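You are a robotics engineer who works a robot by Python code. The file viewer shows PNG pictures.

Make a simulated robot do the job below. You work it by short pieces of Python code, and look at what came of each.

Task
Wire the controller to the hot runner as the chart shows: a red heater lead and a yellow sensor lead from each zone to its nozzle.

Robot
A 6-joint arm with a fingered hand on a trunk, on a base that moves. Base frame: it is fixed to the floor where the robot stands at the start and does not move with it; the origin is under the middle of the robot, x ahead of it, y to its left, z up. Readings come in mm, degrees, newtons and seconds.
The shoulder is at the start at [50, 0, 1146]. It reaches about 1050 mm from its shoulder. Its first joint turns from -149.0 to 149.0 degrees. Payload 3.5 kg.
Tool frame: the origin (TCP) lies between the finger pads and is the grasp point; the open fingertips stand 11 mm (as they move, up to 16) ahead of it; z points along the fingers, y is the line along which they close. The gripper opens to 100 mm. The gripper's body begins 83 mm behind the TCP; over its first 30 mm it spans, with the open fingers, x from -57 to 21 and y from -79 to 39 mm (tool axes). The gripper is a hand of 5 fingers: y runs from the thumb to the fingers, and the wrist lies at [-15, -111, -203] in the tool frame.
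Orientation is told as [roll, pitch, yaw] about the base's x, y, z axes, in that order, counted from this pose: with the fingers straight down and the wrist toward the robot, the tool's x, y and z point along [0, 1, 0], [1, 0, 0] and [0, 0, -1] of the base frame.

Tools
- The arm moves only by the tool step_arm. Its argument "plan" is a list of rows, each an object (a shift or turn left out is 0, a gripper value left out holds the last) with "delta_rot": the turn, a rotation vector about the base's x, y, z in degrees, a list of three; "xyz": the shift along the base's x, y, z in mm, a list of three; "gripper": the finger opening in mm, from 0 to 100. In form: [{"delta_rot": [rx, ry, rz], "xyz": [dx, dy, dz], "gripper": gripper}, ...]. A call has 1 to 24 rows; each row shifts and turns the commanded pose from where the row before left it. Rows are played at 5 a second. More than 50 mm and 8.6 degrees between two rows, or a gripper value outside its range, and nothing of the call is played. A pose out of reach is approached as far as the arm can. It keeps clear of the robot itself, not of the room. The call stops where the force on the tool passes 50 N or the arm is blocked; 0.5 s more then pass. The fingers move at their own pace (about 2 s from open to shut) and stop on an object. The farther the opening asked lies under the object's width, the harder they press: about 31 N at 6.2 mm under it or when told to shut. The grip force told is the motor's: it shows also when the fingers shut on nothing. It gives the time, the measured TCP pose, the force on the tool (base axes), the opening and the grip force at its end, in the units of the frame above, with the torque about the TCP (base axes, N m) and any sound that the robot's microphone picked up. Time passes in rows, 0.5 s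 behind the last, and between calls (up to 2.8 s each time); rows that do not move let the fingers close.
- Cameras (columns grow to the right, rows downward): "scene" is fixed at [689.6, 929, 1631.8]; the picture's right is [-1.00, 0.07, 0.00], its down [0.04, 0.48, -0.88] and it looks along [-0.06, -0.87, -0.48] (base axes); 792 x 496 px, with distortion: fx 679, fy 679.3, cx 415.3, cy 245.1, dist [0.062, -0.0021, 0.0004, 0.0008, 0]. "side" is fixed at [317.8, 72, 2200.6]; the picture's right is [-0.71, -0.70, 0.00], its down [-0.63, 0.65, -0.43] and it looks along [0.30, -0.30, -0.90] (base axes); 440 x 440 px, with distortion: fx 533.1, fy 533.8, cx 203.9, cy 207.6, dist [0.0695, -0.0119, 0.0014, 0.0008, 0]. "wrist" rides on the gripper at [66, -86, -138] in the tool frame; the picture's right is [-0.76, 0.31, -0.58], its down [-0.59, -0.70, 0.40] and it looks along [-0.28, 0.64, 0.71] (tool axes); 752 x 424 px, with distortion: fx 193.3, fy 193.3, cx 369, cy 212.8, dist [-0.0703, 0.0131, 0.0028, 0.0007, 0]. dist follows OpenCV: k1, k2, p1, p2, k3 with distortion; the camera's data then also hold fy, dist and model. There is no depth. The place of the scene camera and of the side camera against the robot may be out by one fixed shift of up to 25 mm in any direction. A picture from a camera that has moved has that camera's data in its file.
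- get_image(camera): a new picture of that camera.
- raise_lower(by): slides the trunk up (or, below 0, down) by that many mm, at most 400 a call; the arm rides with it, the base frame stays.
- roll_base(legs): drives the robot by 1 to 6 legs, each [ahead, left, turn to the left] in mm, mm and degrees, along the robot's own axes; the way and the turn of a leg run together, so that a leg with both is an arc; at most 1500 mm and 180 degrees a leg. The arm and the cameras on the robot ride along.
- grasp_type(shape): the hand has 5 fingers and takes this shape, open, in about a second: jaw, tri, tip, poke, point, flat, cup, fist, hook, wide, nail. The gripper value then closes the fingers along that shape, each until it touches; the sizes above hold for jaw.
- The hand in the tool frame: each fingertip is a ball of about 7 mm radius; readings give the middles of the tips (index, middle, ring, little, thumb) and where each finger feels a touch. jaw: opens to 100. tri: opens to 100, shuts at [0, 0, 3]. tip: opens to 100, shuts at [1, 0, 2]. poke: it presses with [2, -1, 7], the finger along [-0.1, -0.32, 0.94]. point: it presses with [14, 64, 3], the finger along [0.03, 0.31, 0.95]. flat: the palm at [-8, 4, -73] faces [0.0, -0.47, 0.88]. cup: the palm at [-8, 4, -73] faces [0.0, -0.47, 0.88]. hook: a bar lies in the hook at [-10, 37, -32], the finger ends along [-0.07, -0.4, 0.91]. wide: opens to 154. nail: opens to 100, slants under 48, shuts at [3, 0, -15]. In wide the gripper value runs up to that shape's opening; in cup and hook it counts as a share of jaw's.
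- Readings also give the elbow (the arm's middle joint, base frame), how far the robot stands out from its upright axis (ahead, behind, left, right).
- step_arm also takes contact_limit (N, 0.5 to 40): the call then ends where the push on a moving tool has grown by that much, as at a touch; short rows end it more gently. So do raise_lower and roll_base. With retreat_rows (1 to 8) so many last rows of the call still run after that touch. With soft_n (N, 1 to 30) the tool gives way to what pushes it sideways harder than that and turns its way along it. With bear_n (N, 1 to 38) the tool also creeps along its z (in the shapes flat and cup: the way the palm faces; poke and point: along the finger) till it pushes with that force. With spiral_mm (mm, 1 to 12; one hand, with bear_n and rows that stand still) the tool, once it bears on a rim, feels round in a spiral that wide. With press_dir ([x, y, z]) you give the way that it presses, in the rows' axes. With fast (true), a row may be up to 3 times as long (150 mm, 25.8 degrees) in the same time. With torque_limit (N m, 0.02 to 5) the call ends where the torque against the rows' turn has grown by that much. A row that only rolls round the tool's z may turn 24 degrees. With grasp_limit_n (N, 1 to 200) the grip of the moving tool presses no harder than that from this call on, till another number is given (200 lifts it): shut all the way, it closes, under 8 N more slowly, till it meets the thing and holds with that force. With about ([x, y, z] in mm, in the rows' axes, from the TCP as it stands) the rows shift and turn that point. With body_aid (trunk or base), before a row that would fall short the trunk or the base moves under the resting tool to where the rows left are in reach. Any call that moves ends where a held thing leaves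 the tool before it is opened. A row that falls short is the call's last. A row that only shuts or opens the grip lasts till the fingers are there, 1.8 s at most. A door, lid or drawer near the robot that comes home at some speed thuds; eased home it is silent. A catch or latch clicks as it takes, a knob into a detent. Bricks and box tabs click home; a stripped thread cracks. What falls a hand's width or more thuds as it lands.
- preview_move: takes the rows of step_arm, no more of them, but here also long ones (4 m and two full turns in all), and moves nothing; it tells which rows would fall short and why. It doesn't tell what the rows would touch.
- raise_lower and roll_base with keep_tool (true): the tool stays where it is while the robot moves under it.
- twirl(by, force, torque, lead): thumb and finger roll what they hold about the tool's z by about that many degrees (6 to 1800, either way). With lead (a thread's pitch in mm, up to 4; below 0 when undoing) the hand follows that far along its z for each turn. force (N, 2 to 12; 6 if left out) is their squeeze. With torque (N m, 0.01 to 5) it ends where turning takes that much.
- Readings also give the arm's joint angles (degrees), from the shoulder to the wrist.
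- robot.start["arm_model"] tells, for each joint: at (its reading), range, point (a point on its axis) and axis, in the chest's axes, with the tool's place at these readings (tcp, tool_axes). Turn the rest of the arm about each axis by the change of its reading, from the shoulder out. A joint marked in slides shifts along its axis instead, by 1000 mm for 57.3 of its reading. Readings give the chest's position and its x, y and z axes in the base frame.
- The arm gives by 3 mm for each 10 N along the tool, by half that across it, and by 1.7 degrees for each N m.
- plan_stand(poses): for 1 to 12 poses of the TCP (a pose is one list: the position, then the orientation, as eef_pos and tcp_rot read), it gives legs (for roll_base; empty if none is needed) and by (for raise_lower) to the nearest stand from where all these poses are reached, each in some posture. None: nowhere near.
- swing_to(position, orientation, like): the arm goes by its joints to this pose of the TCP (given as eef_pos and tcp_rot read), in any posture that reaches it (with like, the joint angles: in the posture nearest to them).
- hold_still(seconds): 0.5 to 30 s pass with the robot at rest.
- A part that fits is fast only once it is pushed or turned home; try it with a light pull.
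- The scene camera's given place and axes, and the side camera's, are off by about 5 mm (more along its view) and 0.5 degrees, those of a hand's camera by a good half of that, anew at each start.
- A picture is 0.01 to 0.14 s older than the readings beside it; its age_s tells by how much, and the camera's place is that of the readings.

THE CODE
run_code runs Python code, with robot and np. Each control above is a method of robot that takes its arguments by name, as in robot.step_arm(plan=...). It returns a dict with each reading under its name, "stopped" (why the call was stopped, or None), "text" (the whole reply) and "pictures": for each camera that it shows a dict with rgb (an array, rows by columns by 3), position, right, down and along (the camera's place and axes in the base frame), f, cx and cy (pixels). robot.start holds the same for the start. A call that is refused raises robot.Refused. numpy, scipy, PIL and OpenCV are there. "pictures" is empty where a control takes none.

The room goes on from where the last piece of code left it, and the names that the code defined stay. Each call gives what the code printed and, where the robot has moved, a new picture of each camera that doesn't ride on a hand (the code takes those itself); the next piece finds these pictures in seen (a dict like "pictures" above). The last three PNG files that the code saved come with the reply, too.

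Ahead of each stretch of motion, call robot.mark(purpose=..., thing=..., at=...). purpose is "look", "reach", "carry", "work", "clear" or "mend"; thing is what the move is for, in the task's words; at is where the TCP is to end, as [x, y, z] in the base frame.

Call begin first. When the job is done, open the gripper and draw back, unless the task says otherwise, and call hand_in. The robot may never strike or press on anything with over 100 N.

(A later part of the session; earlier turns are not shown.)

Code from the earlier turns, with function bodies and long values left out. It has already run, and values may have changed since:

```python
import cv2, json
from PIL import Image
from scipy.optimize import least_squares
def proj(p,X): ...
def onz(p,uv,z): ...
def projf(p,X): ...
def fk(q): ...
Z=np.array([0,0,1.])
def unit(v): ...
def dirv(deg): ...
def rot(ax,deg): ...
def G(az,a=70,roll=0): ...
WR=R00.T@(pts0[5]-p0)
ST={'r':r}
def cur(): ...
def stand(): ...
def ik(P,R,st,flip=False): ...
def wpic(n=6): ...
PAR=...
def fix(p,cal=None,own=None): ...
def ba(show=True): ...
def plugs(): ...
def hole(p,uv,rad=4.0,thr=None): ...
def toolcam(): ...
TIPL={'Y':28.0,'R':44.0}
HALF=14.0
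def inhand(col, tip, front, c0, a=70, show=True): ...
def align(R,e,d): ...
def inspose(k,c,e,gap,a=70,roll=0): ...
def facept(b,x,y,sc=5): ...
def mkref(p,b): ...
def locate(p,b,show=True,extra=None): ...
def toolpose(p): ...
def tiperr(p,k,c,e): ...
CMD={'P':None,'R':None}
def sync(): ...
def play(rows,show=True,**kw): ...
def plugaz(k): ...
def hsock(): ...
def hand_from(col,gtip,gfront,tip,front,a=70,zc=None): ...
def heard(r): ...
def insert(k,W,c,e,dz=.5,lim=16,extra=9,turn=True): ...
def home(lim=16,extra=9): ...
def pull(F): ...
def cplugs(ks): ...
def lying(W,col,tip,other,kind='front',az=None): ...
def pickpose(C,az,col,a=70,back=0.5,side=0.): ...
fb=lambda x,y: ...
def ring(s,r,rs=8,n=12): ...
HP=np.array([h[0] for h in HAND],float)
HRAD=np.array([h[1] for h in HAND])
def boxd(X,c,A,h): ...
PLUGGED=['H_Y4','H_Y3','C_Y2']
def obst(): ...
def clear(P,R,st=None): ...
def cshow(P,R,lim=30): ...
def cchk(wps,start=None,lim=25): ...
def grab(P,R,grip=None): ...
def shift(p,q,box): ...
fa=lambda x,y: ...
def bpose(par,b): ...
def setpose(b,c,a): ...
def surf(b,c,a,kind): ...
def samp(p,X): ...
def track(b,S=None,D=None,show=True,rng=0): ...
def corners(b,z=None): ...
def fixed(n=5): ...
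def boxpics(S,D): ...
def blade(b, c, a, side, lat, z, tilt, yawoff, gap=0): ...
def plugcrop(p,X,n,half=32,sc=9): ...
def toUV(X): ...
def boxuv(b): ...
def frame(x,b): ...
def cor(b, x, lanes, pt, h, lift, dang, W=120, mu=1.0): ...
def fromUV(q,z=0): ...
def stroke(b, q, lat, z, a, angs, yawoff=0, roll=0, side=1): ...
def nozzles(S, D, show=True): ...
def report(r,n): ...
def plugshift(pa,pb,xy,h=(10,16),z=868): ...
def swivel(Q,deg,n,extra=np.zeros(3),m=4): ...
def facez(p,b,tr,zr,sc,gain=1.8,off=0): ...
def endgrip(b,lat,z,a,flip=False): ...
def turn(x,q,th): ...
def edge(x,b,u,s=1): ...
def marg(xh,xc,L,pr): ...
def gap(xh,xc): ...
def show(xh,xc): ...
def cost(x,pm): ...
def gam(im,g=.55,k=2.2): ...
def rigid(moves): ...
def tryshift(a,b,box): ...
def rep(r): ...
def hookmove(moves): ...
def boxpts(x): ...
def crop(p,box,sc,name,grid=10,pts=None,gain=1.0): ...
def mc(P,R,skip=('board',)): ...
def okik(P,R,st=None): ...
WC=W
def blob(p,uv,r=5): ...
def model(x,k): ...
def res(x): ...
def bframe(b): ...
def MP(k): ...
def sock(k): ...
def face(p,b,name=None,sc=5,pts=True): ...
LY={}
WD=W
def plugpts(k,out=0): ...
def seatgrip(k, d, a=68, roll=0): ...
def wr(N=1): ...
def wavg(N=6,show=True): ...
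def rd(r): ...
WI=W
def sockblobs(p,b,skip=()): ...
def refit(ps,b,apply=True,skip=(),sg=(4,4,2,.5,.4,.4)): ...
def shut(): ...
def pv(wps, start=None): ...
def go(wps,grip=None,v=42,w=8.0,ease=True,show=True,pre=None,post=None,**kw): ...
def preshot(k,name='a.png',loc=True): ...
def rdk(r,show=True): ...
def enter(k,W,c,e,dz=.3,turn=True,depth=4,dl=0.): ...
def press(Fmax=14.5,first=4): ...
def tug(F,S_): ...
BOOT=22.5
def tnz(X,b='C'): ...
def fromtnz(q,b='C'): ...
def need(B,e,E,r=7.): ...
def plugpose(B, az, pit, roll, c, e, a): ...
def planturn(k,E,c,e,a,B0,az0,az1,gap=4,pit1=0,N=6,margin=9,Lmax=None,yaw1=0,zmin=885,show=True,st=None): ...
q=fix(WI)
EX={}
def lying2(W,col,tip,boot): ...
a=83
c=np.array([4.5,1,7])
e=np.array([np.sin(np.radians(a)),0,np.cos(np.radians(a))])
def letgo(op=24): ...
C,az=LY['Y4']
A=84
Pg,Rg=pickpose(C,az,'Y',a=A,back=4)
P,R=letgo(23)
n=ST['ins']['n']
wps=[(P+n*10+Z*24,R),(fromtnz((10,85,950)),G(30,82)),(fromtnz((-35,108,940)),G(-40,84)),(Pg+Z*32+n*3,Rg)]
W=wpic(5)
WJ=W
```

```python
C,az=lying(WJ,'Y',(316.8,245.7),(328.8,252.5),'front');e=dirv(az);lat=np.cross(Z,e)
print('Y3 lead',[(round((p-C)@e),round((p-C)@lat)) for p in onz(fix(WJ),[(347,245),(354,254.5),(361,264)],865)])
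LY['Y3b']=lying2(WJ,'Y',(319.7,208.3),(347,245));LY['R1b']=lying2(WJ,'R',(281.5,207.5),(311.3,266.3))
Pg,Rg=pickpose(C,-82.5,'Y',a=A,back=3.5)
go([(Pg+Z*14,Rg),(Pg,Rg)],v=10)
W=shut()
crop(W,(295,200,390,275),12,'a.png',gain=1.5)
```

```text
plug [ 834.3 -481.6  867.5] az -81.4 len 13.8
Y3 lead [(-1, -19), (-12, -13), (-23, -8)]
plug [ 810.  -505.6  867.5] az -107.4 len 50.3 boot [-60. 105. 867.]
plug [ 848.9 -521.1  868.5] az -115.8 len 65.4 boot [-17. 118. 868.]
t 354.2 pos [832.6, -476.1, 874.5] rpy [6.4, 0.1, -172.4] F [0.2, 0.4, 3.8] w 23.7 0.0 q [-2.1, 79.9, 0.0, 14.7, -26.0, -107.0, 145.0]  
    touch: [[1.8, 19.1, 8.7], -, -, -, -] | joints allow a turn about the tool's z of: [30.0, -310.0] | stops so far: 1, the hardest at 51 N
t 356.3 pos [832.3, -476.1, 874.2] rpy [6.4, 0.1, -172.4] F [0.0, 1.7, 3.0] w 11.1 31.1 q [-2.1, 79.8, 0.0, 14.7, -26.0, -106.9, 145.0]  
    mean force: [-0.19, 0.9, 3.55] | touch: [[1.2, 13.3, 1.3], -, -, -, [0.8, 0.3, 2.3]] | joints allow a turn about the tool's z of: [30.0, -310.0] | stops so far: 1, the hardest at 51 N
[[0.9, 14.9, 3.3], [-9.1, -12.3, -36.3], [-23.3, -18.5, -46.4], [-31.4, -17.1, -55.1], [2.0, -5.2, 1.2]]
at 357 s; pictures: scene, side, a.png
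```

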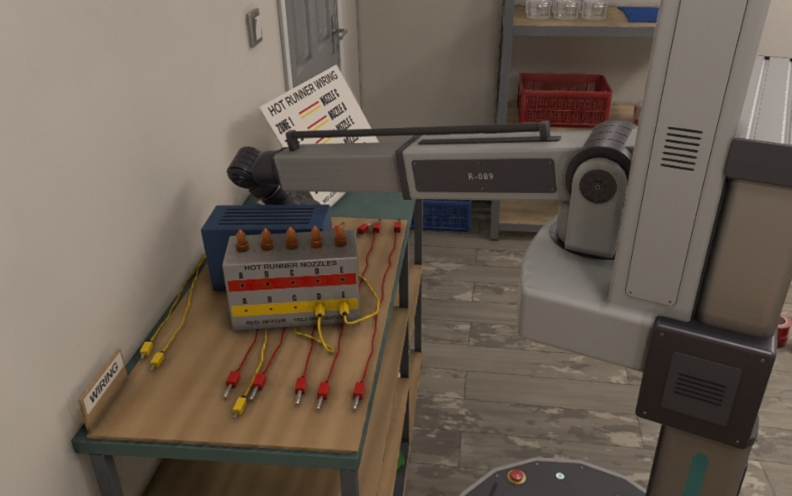

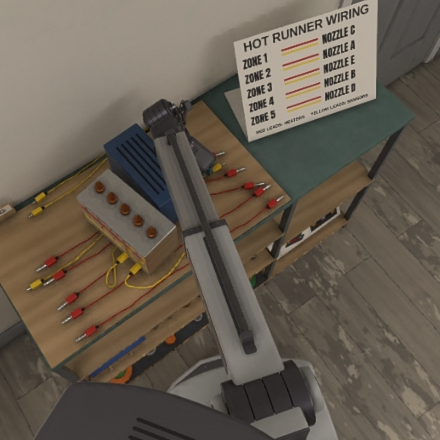

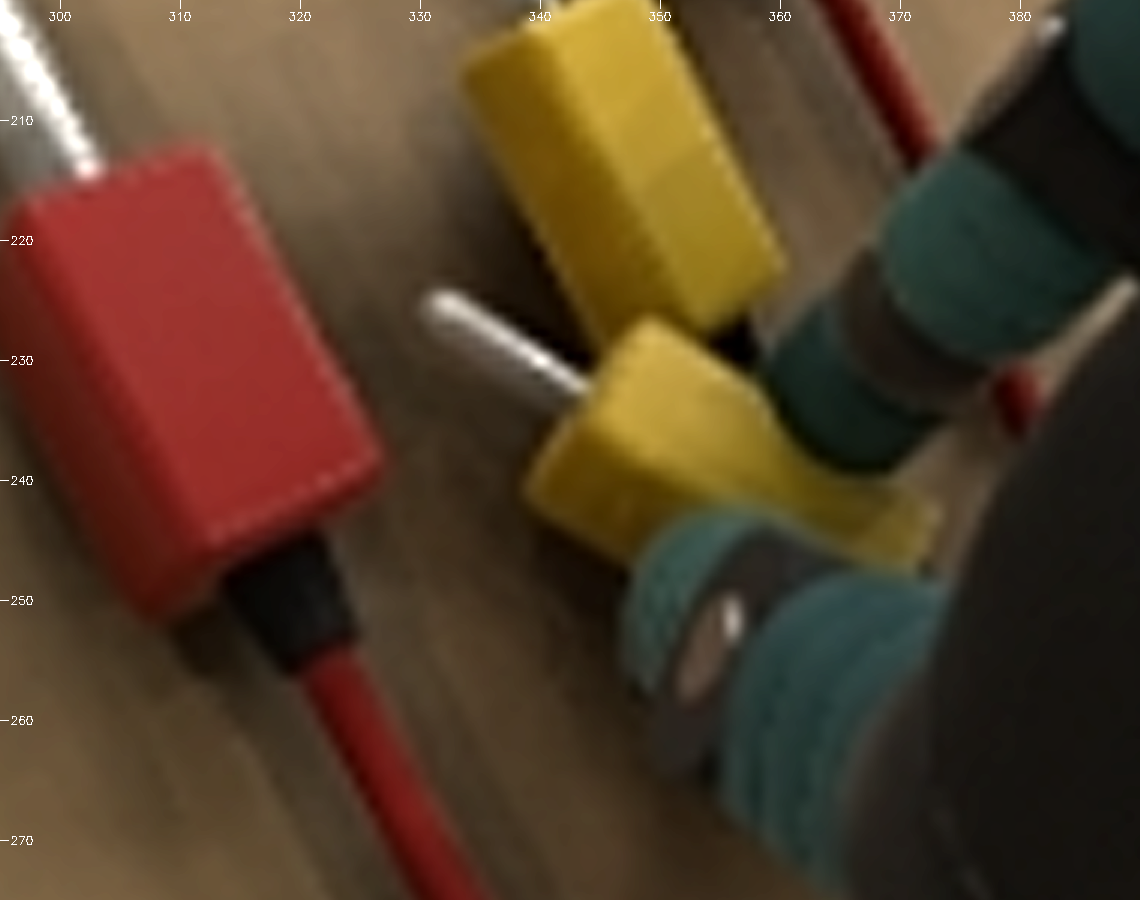

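```python
GT,GF=(330.7,224.5),(344.3,233.0)
HC,HE=hand_from('Y',GT,GF,GT,GF,A)
robot.mark(purpose='carry',thing='yellow sensor plug to zone 1',at=(MP('C_Y0')+dirv(PAR['Ca'])*35).tolist())
r=play([{'xyz':[0,1,9]},{'xyz':[0,0,9]}])
d=dirv(-88);P0=cur()[0]
r=play([{'xyz':(d*4).tolist()}]*7,contact_limit=4);print('drawn',(cur()[0]-P0)@d)
W=wpic(4);print(ST['r']['fingertips'])
Image.fromarray(cv2.resize(np.clip(W['rgb']*1.3,0,255).astype(np.uint8),None,fx=1.9,fy=1.9,interpolation=cv2.INTER_CUBIC)).save('b.png')
crop(W,(295,200,390,275),12,'a.png',gain=1.5)
```

```text
c0 [3.  7.7 6. ] len 14.6 finger mid y 4.85
fwd,lat,up,yaw,pitch [-0.1 -0.1  0.  -0.1 -0. ] res [ 0.3  0.2 -0.5 -0.3] c [3.5 6.5 4.1] tip [31.4  6.5  7. ]
t 357.9 pos [832.6, -473.5, 890.2] rpy [6.4, 0.2, -172.4] F [-0.8, 3.4, -1.4] w 10.8 30.8 q [-2.2, 81.2, 0.0, 14.5, -26.1, -108.0, 144.5]  
    touch: [[0.5, 13.4, 2.4], -, -, -, [0.7, 1.1, 1.2]] | joints allow a turn about the tool's z of: [30.0, -310.0] | stops so far: 1, the hardest at 51 N
t 359.3 pos [833.0, -479.7, 891.6] rpy [6.4, 0.2, -172.5] F [-0.3, 3.3, -1.3] w 11.4 31.2 q [-1.8, 81.2, 0.0, 14.6, -26.2, -107.9, 144.2] STOP: stopped in row 3: the force on the tool changed by as much as was asked; the commanded pose now lies on the row's line, as far along as the tool got
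    touch: [[1.3, 13.8, 2.7], -, -, -, [-3.2, 2.5, 0.9]] | joints allow a turn about the tool's z of: [30.0, -310.0] | stops so far: 1, the hardest at 51 N | stopped in row 3: the force on the tool changed by as much as was asked; the commanded pose now lies on the row's line, as far along as the tool got
drawn 6.210182926199382
[[1.3, 13.4, 2.8], [-7.9, -15.4, -48.4], [-23.2, -20.3, -54.6], [-31.9, -17.1, -63.6], [-2.6, -2.4, -0.5]]
at 360 s; pictures: scene, side, b.png, a.png
```

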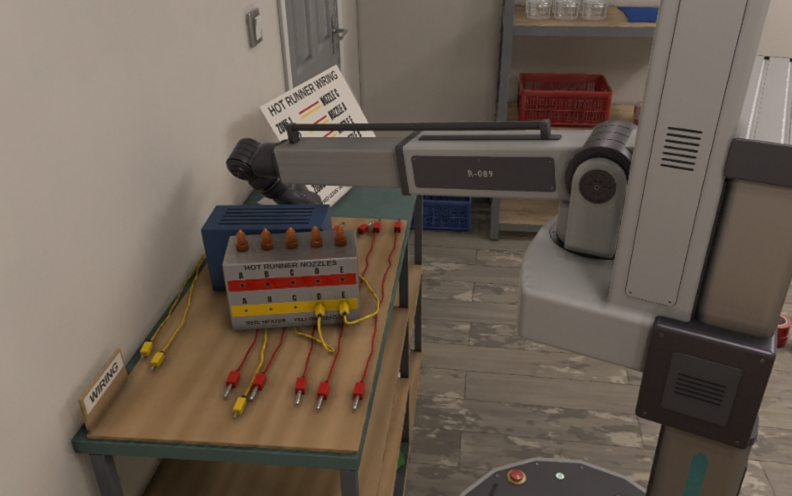

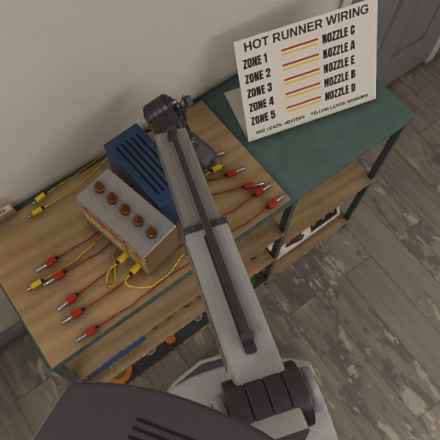

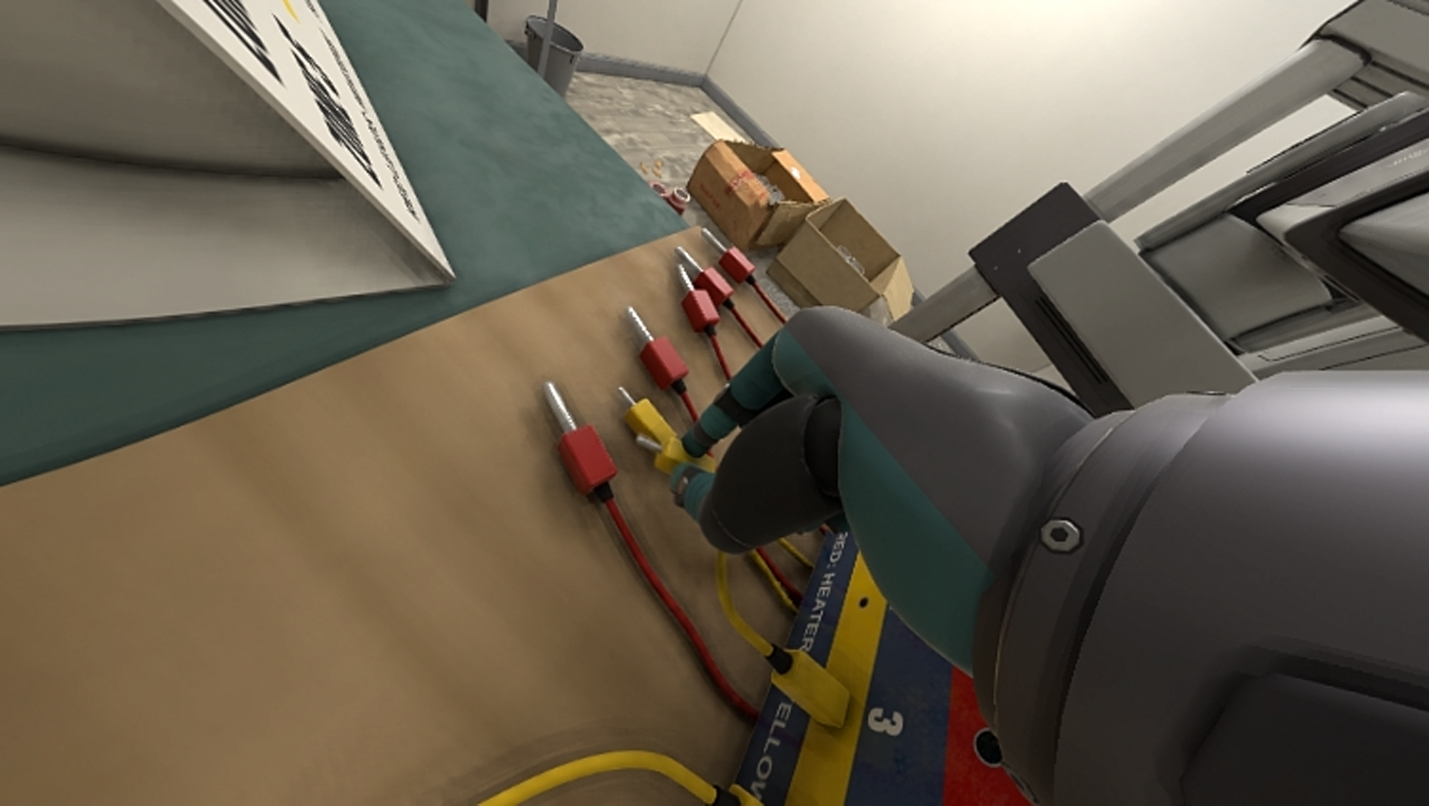

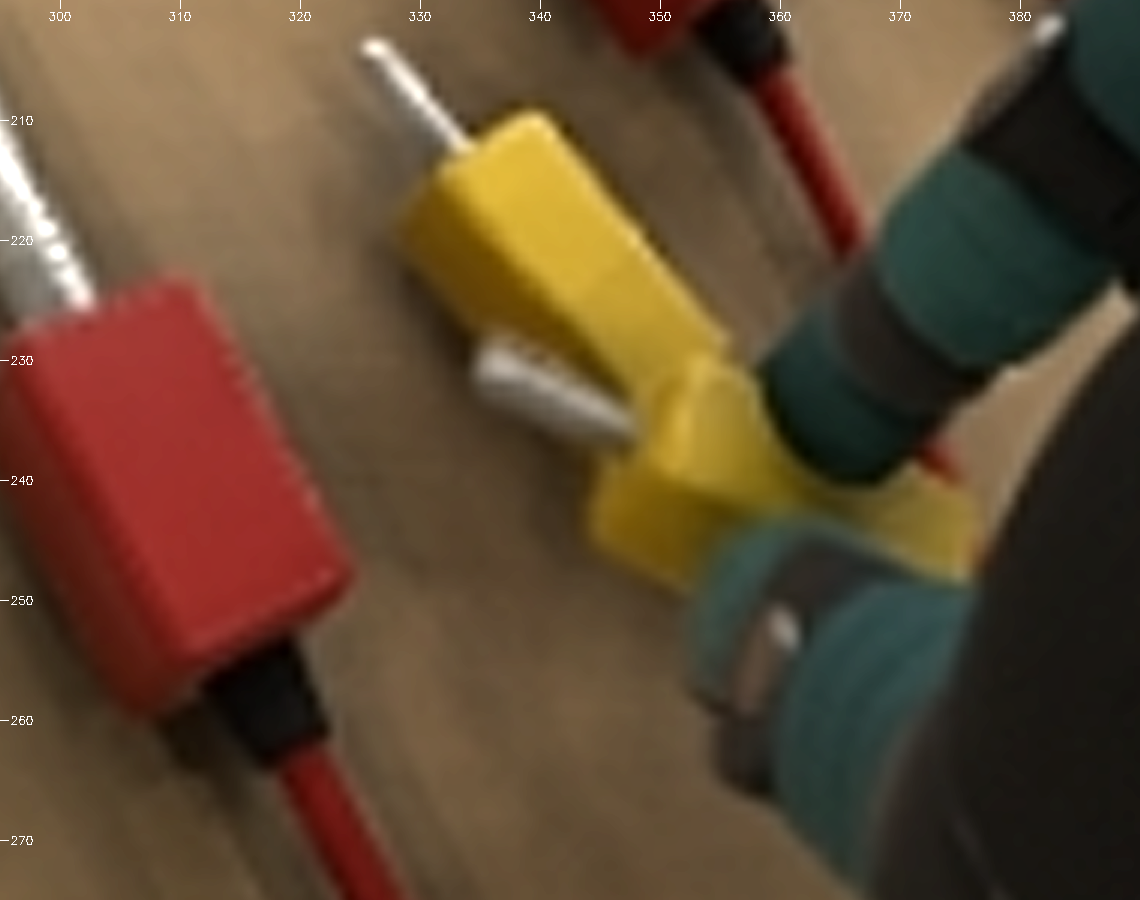

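```python
tc=toolcam()
def drawplug(p,c,e,col,roll=0,w=None,h=None):
    w=w or (13.4 if col=='Y' else 16);h=h or w
    y=unit(np.array([0,1.,0])-e*e[1]);up=np.cross(e,y)*-1 if np.cross(e,y)[2]>0 else np.cross(e,y);M=rot(e,roll);y,up=M@y,M@up
    return np.array([c+e*HALF*i+y*w/2*j+up*h/2*l for i in (1,-1) for j in (1,-1) for l in (1,-1)]+[c+e*TIPL[col],c+e*HALF,c-e*BOOT])
def pnp(col,ob,c0,a,sig=(4,.8,2,3,10,6),show=True,w=None):
    # ob: {index: pixel}; 0 front top index-side, 1 front low index-side, 2 front top thumb-side, 3 front low thumb-side, 4..7 the same at the rear, 8 tip, 9 front middle, 10 boot end
    e0=np.array([np.sin(np.radians(a)),0,np.cos(np.radians(a))]);up=np.array([e0[2],0,-e0[0]]);ey=np.array([0,1.,0])
    def mk(x): return c0+x[0]*e0+x[1]*ey+x[2]*up,unit(e0+np.tan(np.radians(x[3]))*ey+np.tan(np.radians(x[4]))*up)
    def res(x):
        c,e=mk(x);uv=projf(tc,drawplug(None,c,e,col,x[5],w));return np.r_[np.concatenate([(uv[i]-np.array(p))/(.4 if i==8 else .7) for i,p in ob.items()]),x/np.array(sig)]
    so=least_squares(res,np.zeros(6));c,e=mk(so.x);sd=np.sqrt(np.diag(np.linalg.inv(so.jac.T@so.jac)))
    if show: print('fwd,lat,up,yaw,pitch,roll',so.x,'sd',sd,'res',so.fun[:-6],'c',c,'tip',c+e*TIPL[col])
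    return c,e,so.x[5]
c1,e1,ro=pnp('Y',{8:(330.7,224.5),9:(344.3,233),0:(349.3,225.8),2:(344.8,235),3:(338.3,240.3),4:(374,241.8)},np.array([3,4.85,5.]),A)
c2,e2,ro2=pnp('Y',{8:(334.3,230),9:(348.2,236.2),0:(353.5,228.8),2:(349.5,238.7),3:(343.5,244),4:(377.5,242)},np.array([0,5.5,5.]),A)
o1=crop(ST['gp'],(320,210,390,260),10,None,gain=1.5,pts=projf(tc,drawplug(None,c1,e1,'Y',ro)));o2=crop(W,(320,210,390,260),10,None,gain=1.5,pts=projf(tc,drawplug(None,c2,e2,'Y',ro2)))
Image.fromarray(np.hstack([o1,o2])).save('a.png')
P,R=cur();B=P+R@(c2-e2*BOOT);print('boot',tnz(B),'need',need(B,R@e2,EX['Y4']),np.linalg.norm(B-EX['Y4']))
```

```text
fwd,lat,up,yaw,pitch,roll [0.6 0.7 0.6 1.3 2.3 4.5] sd [0.3 0.6 1.1 1.5 2.4 3.1] res [ 0.4 -0.5 -0.8  0.2  1.  -1.7 -0.5  0.9 -1.1  2.   0.5 -0.2] c [3.7 5.6 4.4] tip [31.6  6.2  6.2]
fwd,lat,up,yaw,pitch,roll [-1.6  1.1  0.3 -3.6 -0.   6. ] sd [0.4 0.6 1.1 1.5 2.4 3.1] res [ 0.4 -1.5 -0.4  0.9 -0.3 -1.4 -0.4  1.  -1.3  2.6  1.5  0.2] c [-1.5  6.6  4.5] tip [26.3  4.8  7.5]
boot [-57.5  78.1 886.8] need 85.43924460257259 85.40842971394846
at 360 s; pictures: a.png
```

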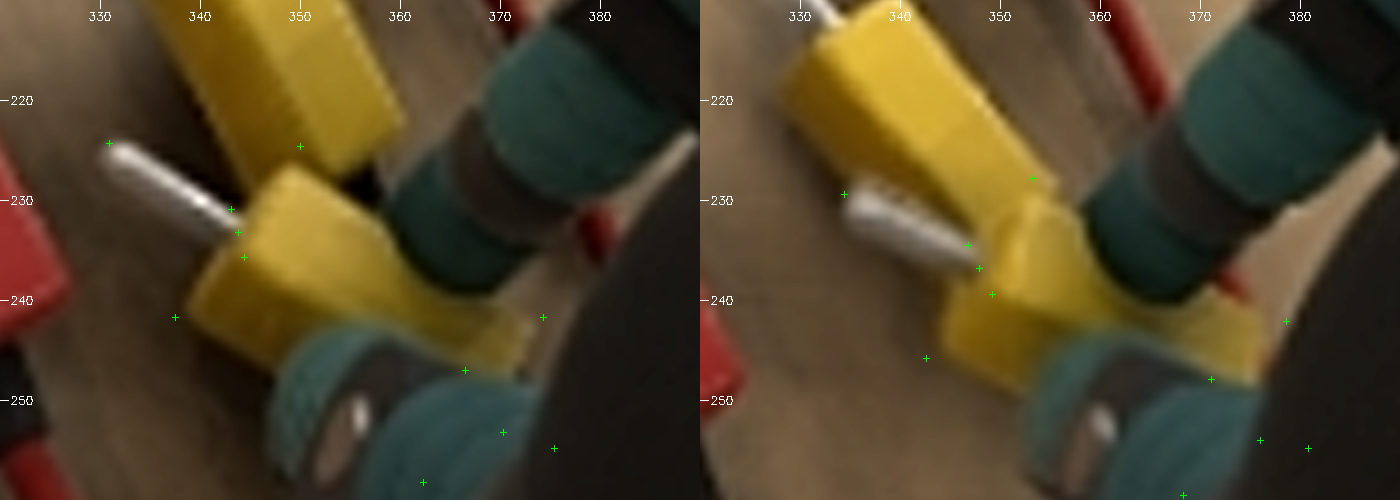

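```python
HC,HE=np.array([-1.0,6.0,4.6]),unit(e2+np.array([0,.03,0]));k='C_Y0'
B=P+R@(HC-HE*BOOT);ew=R@HE;az0=np.degrees(np.arctan2(ew[1],ew[0]));print(az0,ew)
w=planturn(k,EX['Y4'],HC,HE,A,B-dirv(az0)*7+Z*2,az0,PAR['Ca']+180,gap=4,pit1=9,Lmax=80,zmin=890,margin=8)
cchk(w,lim=20);print(pv(w))
```

```text
-80.6600984058029 [ 0.2 -1.   0. ]
az  -81 boot [-58.  71. 889.] pit 0 roll 0 need 80 C 19 [  -2.   81.  731.  -26. -109.  144.]
az  -57 boot [-60.  69. 896.] pit -1 roll 5 need 80 C 8 [ -4.  82. 681. -30. -96. 125.]
az  -33 boot [-63.  65. 902.] pit 0 roll 7 need 80 C 8 [ -4.  82. 632. -30. -83. 105.]
az  -10 boot [-66.  62. 903.] pit 2 roll 8 need 80 C 10 [ -3.  82. 585. -28. -69.  84.]
az   14 boot [-69.  60. 902.] pit 5 roll 7 need 79 C 8 [ -0.  81. 545. -19. -55.  59.]
az   37 boot [-74.  57. 900.] pit 7 roll 6 need 79 C 8 [  5.  80. 521.   0. -46.  24.]
az   61 boot [-81.  55. 899.] pit 9 roll 3 need 80 C 8 [ 10.  79. 519.  23. -49. -15.]
az   85 boot [-91.  54. 902.] pit 9 roll 0 need 82 C 3 [ 15.  79. 536.  37. -61. -46.]
rows 22 ok min [  -4.    79.1  517.1  -30.6 -108.1  -46.1] max [ 15.1  82.4 733.9  37.3 -46.  144.2]
clearance {'C': (6, 'wrist', 5), 'C_Y2': (10, 'thumb', 6)}
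(True, 'every row is in reach')
at 363 s; pictures: scene, side
```

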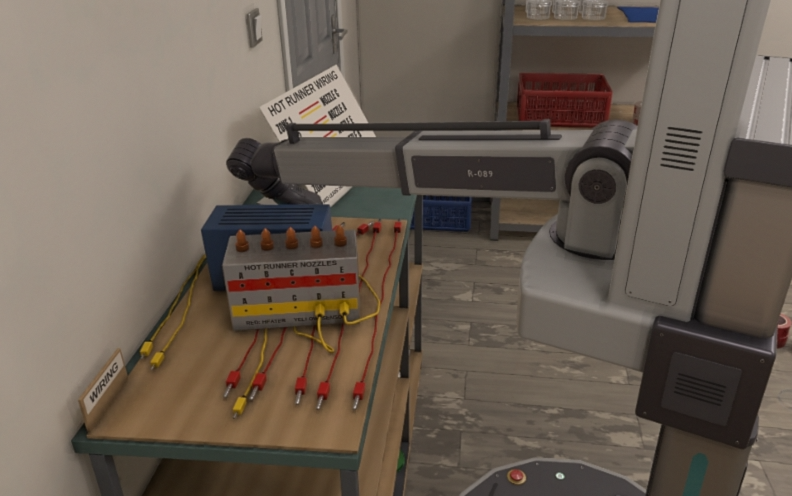

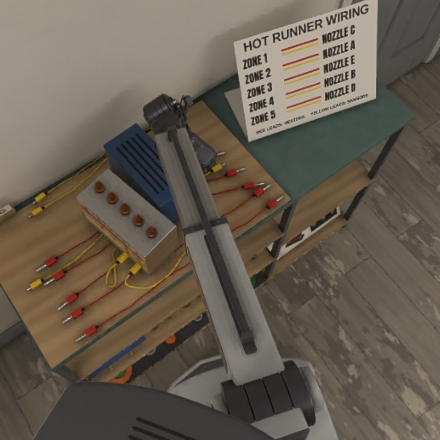

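```python
def curve3(p1,pts1,p2,pts2,zr=(862,915)):
    L=np.array(pts2,float);Ld=np.vstack([np.linspace(a_,b_,30) for a_,b_ in zip(L[:-1],L[1:])]);out=[]
    for uv in pts1:
        zs=np.arange(*zr,.5);X=np.array([onz(fix(p1),[uv],z)[0] for z in zs]);d=np.linalg.norm(proj(fix(p2),X)[:,None]-Ld[None],axis=2).min(1);i=d.argmin();out.append(X[i]);print(tnz(X[i]).round(),round(d[i],1),round(zs[d<d[i]+.7].min()),round(zs[d<d[i]+.7].max()))
    return np.array(out)
yI=[(300,198),(295,210),(280,222),(262,231),(240,234),(205,231),(165,230),(145,224)]
yC=[(268,196),(276,210),(275,225),(262,245),(240,260),(200,270),(160,280),(120,290),(60,287),(0,285)]
curve3(WI,yI,WJ,[(390,342),(374.5,327),(367,313),(366.7,297),(368,285)])
print();curve3(WI,yI,WD,[(311,370),(325,376),(334,386),(337,398),(333,423)])
print();curve3(WI,yI,WC,yC)
```

```text
[ -2.  52. 903.] 0.2 902 904
[ -9.  60. 896.] 0.3 895 898
[-22.  63. 886.] 0.1 883 888
[-36.  55. 862.] 0.4 862 868
[-55.  53. 862.] 9.8 862 864
[-81.  41. 862.] 29.6 862 864
[-108.   31.  862.] 47.0 862 864
[-120.   21.  862.] 55.0 862 864

[ -2.  52. 902.] 8.3 900 911
[ -6.  54. 886.] 2.3 885 897
[-24.  66. 892.] 0.3 891 892
[-38.  64. 880.] 17.5 876 884
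[-55.  55. 866.] 54.1 862 872
[-81.  41. 862.] 134.7 862 864
[-108.   31.  862.] 342.3 862 862
[-120.   21.  862.] 628.0 862 862

[ 13.  27. 862.] 4.2 862 885
[  2.  41. 862.] 1.7 862 872
[-22.  61. 882.] 0.2 874 890
[-39.  66. 884.] 0.2 877 890
[-55.  67. 890.] 0.2 884 896
[-75.  65. 905.] 0.3 900 911
[-97.  55. 902.] 0.4 897 910
[-103.   56.  914.] 3.3 910 914
at 363 s; pictures: none, as the robot has not moved
```

```python
w=planturn(k,EX['Y4'],HC,HE,A,B-dirv(az0)*7+Z*4,az0,PAR['Ca']+180,gap=5,pit1=9,Lmax=81,zmin=904,margin=9,show=False)
cchk(w,lim=20)
r=go(w,v=12,w=8,contact_limit=5)
W=preshot(k)
```

```text
rows 22 ok min [  -4.6   79.2  515.9  -31.3 -108.1  -46.2] max [ 15.1  83.  733.9  37.4 -45.  144.2]
clearance {'C': (8, 'heel', 5), 'C_Y2': (12, 'thumb', 5)}
t 371.4 pos [786.4, -408.0, 910.2] rpy [14.6, 0.1, -7.2] F [0.1, 0.2, -0.3] w 12.8 14.1 q [15.2, 79.2, 0.0, 3.3, 37.1, -60.8, -46.2]  
    touch: [[0.0, 12.9, 2.3], -, -, -, [1.3, 0.0, 2.2]] | joints allow a turn about the tool's z of: [160.0, -100.0] | stops so far: 1, the hardest at 51 N
own [0.1, 0.35, 0.03, 0.04, 0.0, -0.01] corr -0.36
[[1.3, 13.4, 2.8], [-7.9, -15.4, -48.4], [-22.2, -19.5, -55.9], [-31.9, -17.1, -63.6], [1.3, -5.6, 2.0]]
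at 371 s; pictures: scene, side, a.png
```

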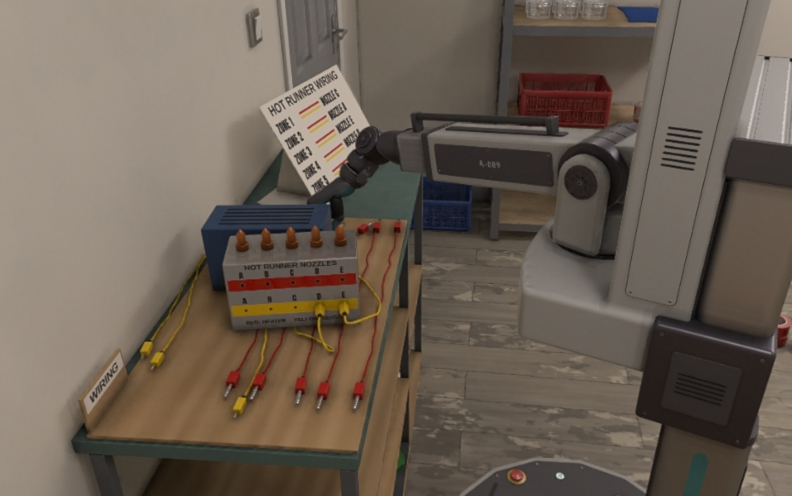

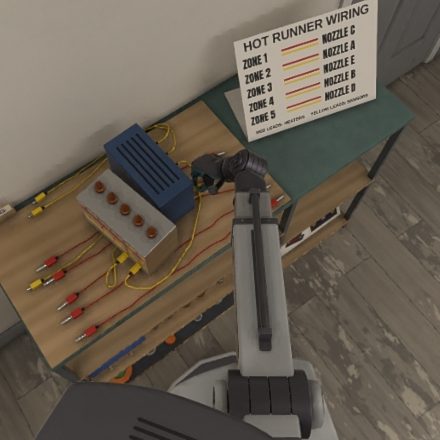

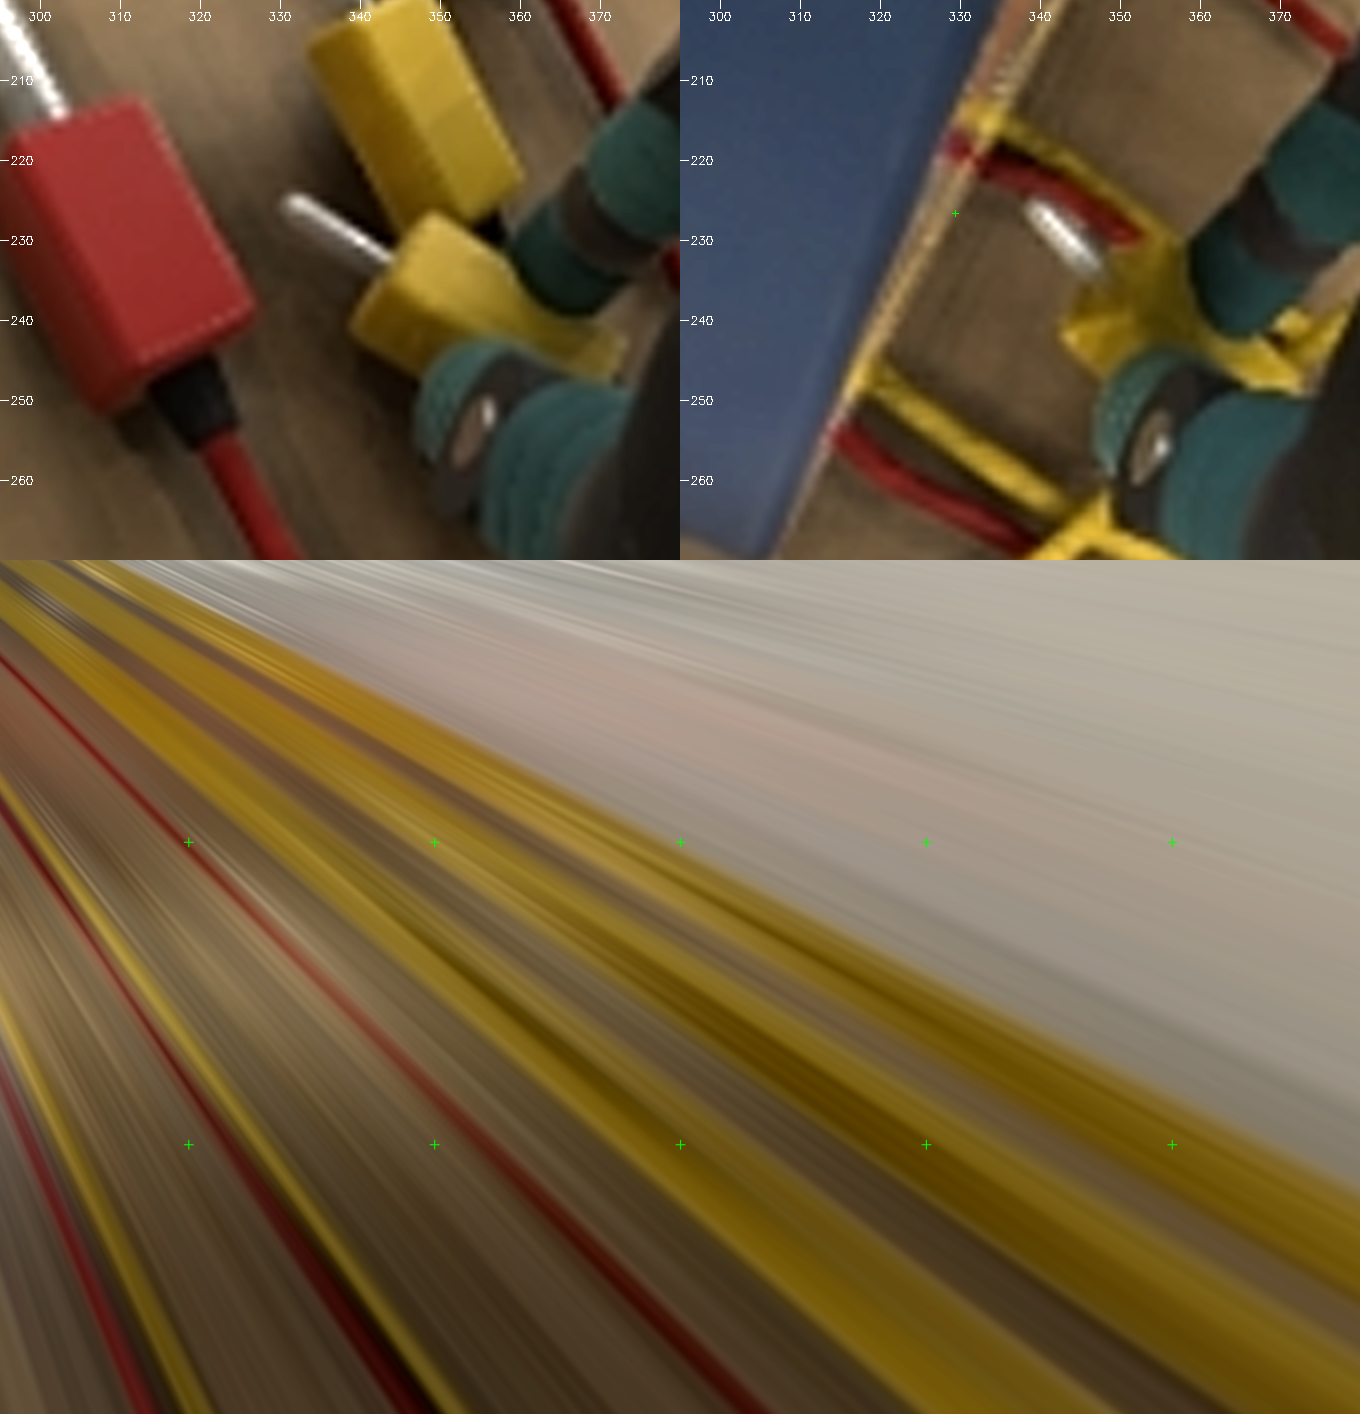

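```python
W['own']=None;WK=W;print(ST['r']['text'])
crop(W,(325,210,385,270),18,'a.png',gain=2.0,grid=5)
crop(W,(230,120,430,424),4,'b.png',gain=1.6)
S,D=fixed(6);crop(D,(175,150,235,200),18,'c.png',gain=1.8,grid=5)
```

```text
t: 371.4
eef_pos: [786.4, -408.0, 910.2]
tcp_rot: [14.6, 0.1, -7.2]
force: [0.1, 0.2, -0.3]
moment: [0.01, -0.05, 0.0]
grip_width: 12.8
grasp_force: 14.1
shape: tip
fingertips: [[1.3, 13.4, 2.8], [-7.9, -15.4, -48.4], [-22.2, -19.5, -55.9], [-31.9, -17.1, -63.6], [1.3, -5.6, 2.0]]
touch: [[0.0, 12.9, 2.3], -, -, -, [1.3, 0.0, 2.2]]
joint angles: [15.2, 79.2, 0.0, 3.3, 37.1, -60.8, -46.2]
elbow: [598.7, -389.4, 1120.1]
joints allow a turn about the tool's z of: [160.0, -100.0]
trunk travel left (down, up): [-699.0, 11.0]
robot x, y, heading: [252.4, -60.1, -30.0]
stands out: [692.0, 326.0, 310.0, 310.0]
chest position: [253.7, -59.4, 1202.9]
chest axes: [[0.8656, -0.5007, 0.0007], [0.5007, 0.8656, -0.0004], [-0.0004, 0.0007, 1.0]]
stops so far: 1, the hardest at 51 N
at 371 s; pictures: a.png, b.png, c.png
```

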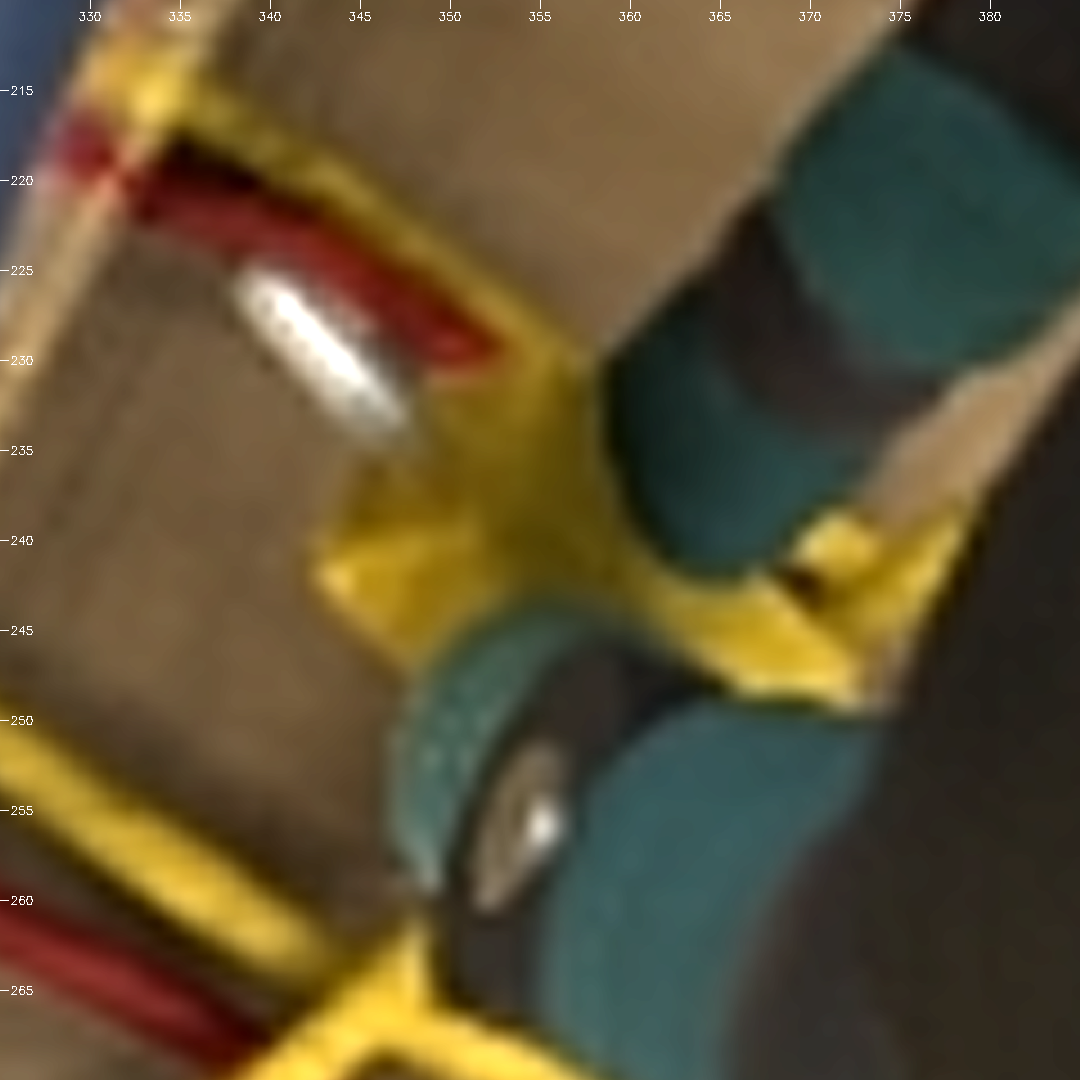

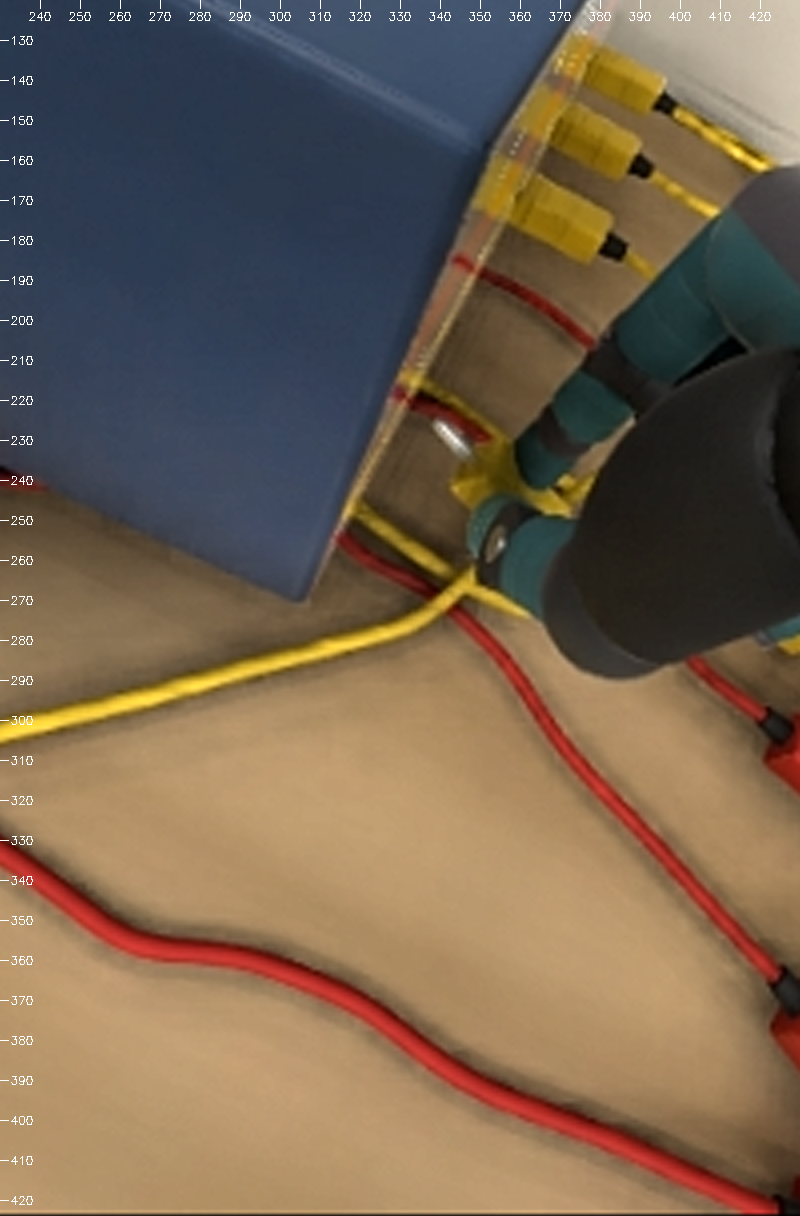

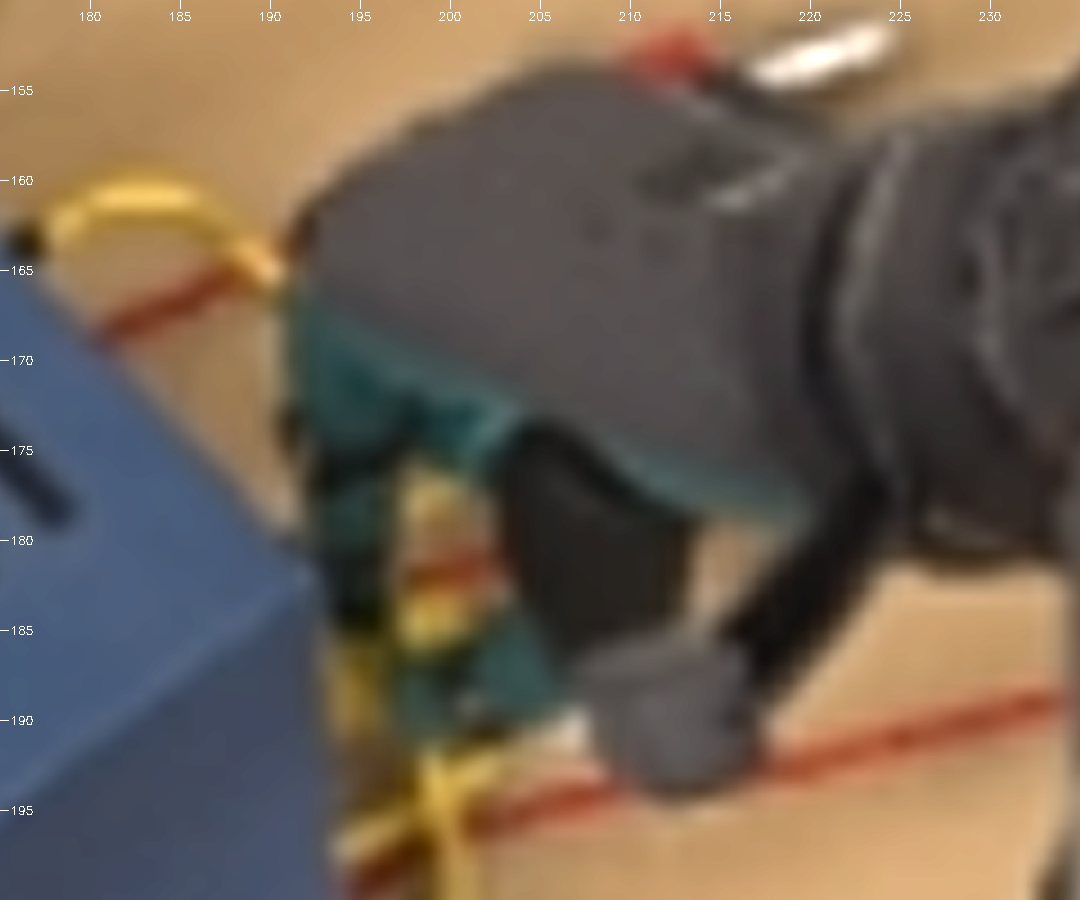

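```python
c2,e2,ro2=pnp('Y',{8:(338.3,225.3),9:(348.3,235),0:(353.5,230.5),2:(349.5,239),3:(342.5,241.3),4:(372.7,248.5)},np.array([0,6.4,3.]),A+20,sig=(4,.8,2,3,20,6),w=12.2)
P,R=cur();print('tip',tnz(P+R@(c2+e2*28)),'boot',tnz(P+R@(c2-e2*BOOT)),'axis',R@e2)
q=fix(WK)
print('Y4',[tnz(p).round()[:2].tolist() for p in onz(q,[(319,247.5),(340,261),(362,273)],862.5)])
print('R3',[tnz(p).round()[:2].tolist() for p in onz(q,[(315,255),(335,267),(352,280),(365,300),(385,323),(424,363)],862.5)])
print('Y5',[tnz(p).round()[:2].tolist() for p in onz(q,[(348,264),(330,277),(290,287),(230,302)],864)])
print('R4',[tnz(p).round()[:2].tolist() for p in onz(q,[(230,333),(263,355),(300,362),(345,390),(420,420)],862.5)])
print('R2',[tnz(p).round()[:2].tolist() for p in onz(q,[(333,220),(352,229),(402,285),(421,299)],862.5)])
```

```text
fwd,lat,up,yaw,pitch,roll [-2.  -0.3 -5.2  2.2 -0.7  0. ] sd [0.7 0.7 1.  1.4 2.  3.1] res [-0.7 -0.3 -0.2  0.7  2.7 -1.8  0.8  0.8 -2.2  0.6  0.9 -0.4] c [-0.7  6.1  8.5] tip [26.6  7.1  2.1]
tip [-89.8   6.2 914.8] boot [-93.1  50.7 891.2] axis [0.1 0.9 0.5]
Y4 [[-92.0, -1.0], [-96.0, 25.0], [-98.0, 53.0]]
R3 [[-101.0, -1.0], [-104.0, 23.0], [-109.0, 45.0], [-123.0, 64.0], [-136.0, 91.0], [-156.0, 140.0]]
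Y5 [[-96.0, 35.0], [-116.0, 22.0], [-140.0, -8.0], [-169.0, -45.0]]
R4 [[-188.0, -32.0], [-193.0, -1.0], [-188.0, 27.0], [-195.0, 70.0], [-198.0, 142.0]]
R2 [[-53.0, -2.0], [-52.0, 24.0], [-91.0, 102.0], [-97.0, 128.0]]
at 371 s; pictures: none, as the robot has not moved
```

```python
X,n=sock(k);t=np.cross(Z,n);tip=P+R@(c2+e2*28);cam=fix(WK)['position'];rd_=tip-cam;rd_=unit(rd_-n*(rd_@n));print(rd_@t,rd_[2],(tip-X)@n)
ST['ins']=dict(k=k,P0=CMD['P'].copy(),gap=(tip-X)@n,n=n,PL=14,y=t,side=0.)
robot.mark(purpose='work',thing='yellow sensor plug into zone 1',at=(X+n*13+Z*8).tolist())
d1=X+rd_*3.2+n*2.5-tip
r=play([{'xyz':(d1/2).tolist()}]*2+[{'xyz':(-n*1.9).tolist()}]*2+[{},{}],show=False);rdk(r)
r=play([{'xyz':(-rd_*1.8-n*.2).tolist()}]*4+[{},{}],show=False);rdk(r);print(r['grasp_force'])
W=wpic(5);crop(W,(325,210,385,270),16,'a.png',gain=2.0,grid=5,pts=proj(fix(W),[X]))
```

```text
0.5304730881072576 -0.8476527933872648 6.3974905677403
depth 0.6 axial 1.1 side 0.0 up -0.7 yaw@pin 0.001 tips [1.3, 13.4, 2.8] [1.3, -5.6, 2.0] [] 
depth 1.2 axial 0.4 side 0.4 up -1.0 yaw@pin 0.001 tips [1.3, 13.4, 2.8] [2.0, -3.6, 0.1] [] 
12.7
at 374 s; pictures: scene, side, a.png
```

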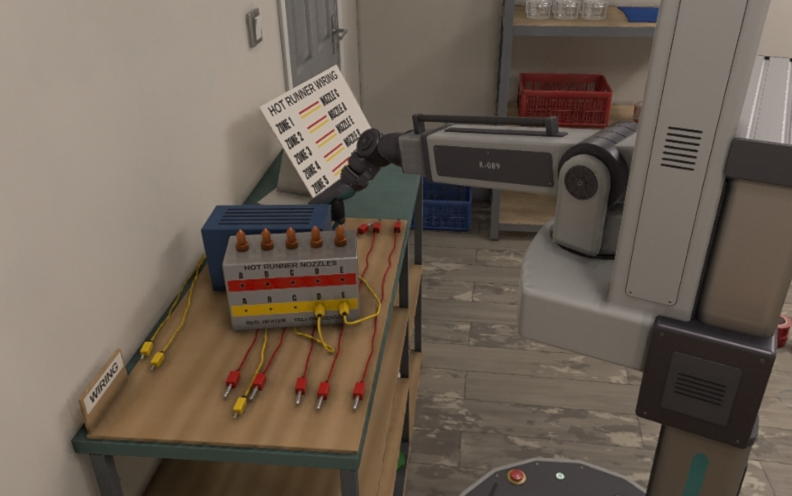

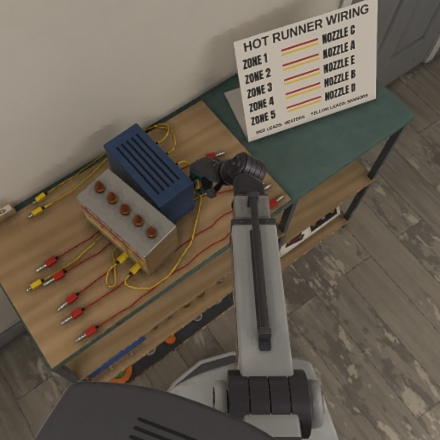

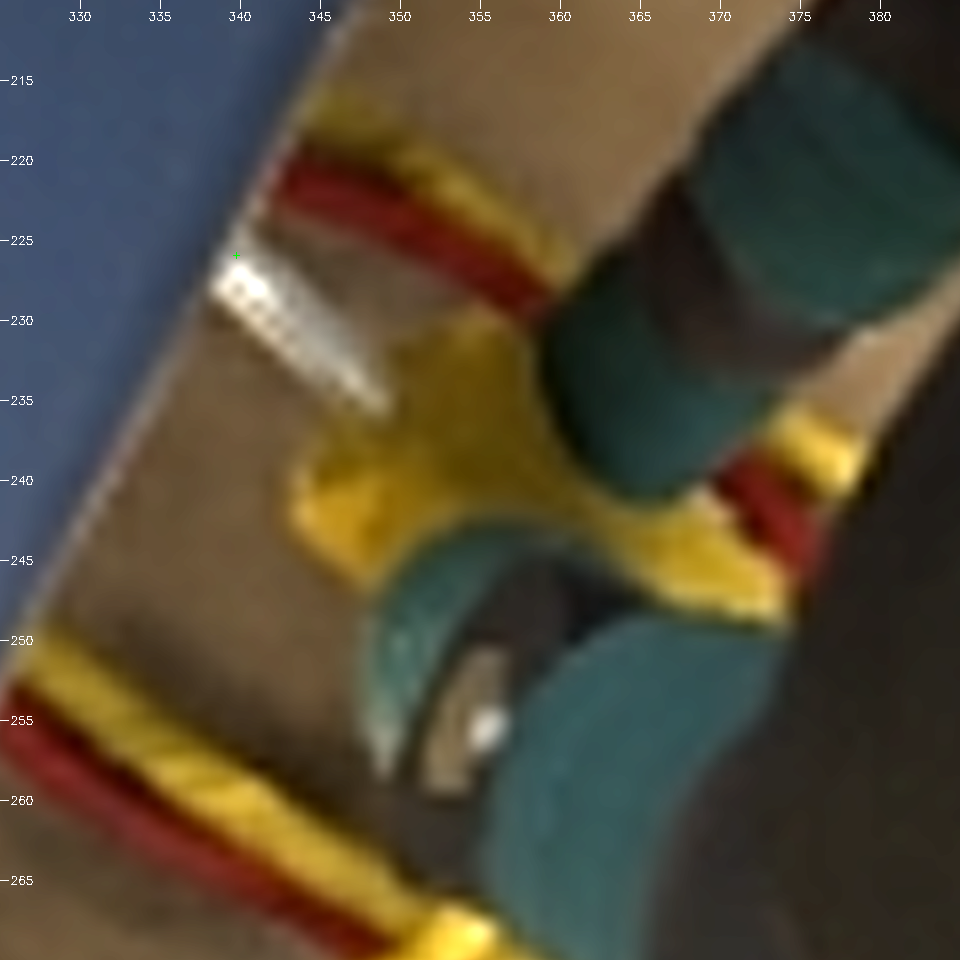

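```python
r=play([{'xyz':(Z*2-n*.6+t*.5).tolist()}]*3+[{},{}],show=False);rdk(r);print(r['grasp_force'],r['eef_pos'])
W2=wpic(5)
Image.fromarray(np.hstack([crop(p_,(325,210,385,270),11,None,gain=2.0,grid=5,pts=proj(fix(p_),[X])) for p_ in (W,W2)])).save('a.png')
```

```text
depth 2.4 axial 3.2 side -0.0 up -4.1 yaw@pin -0.030 tips [1.3, 13.4, 2.8] [0.3, -3.7, 0.7] [] 
31.3 [786.3, -399.3, 911.6]
at 377 s; pictures: scene, side, a.png
```

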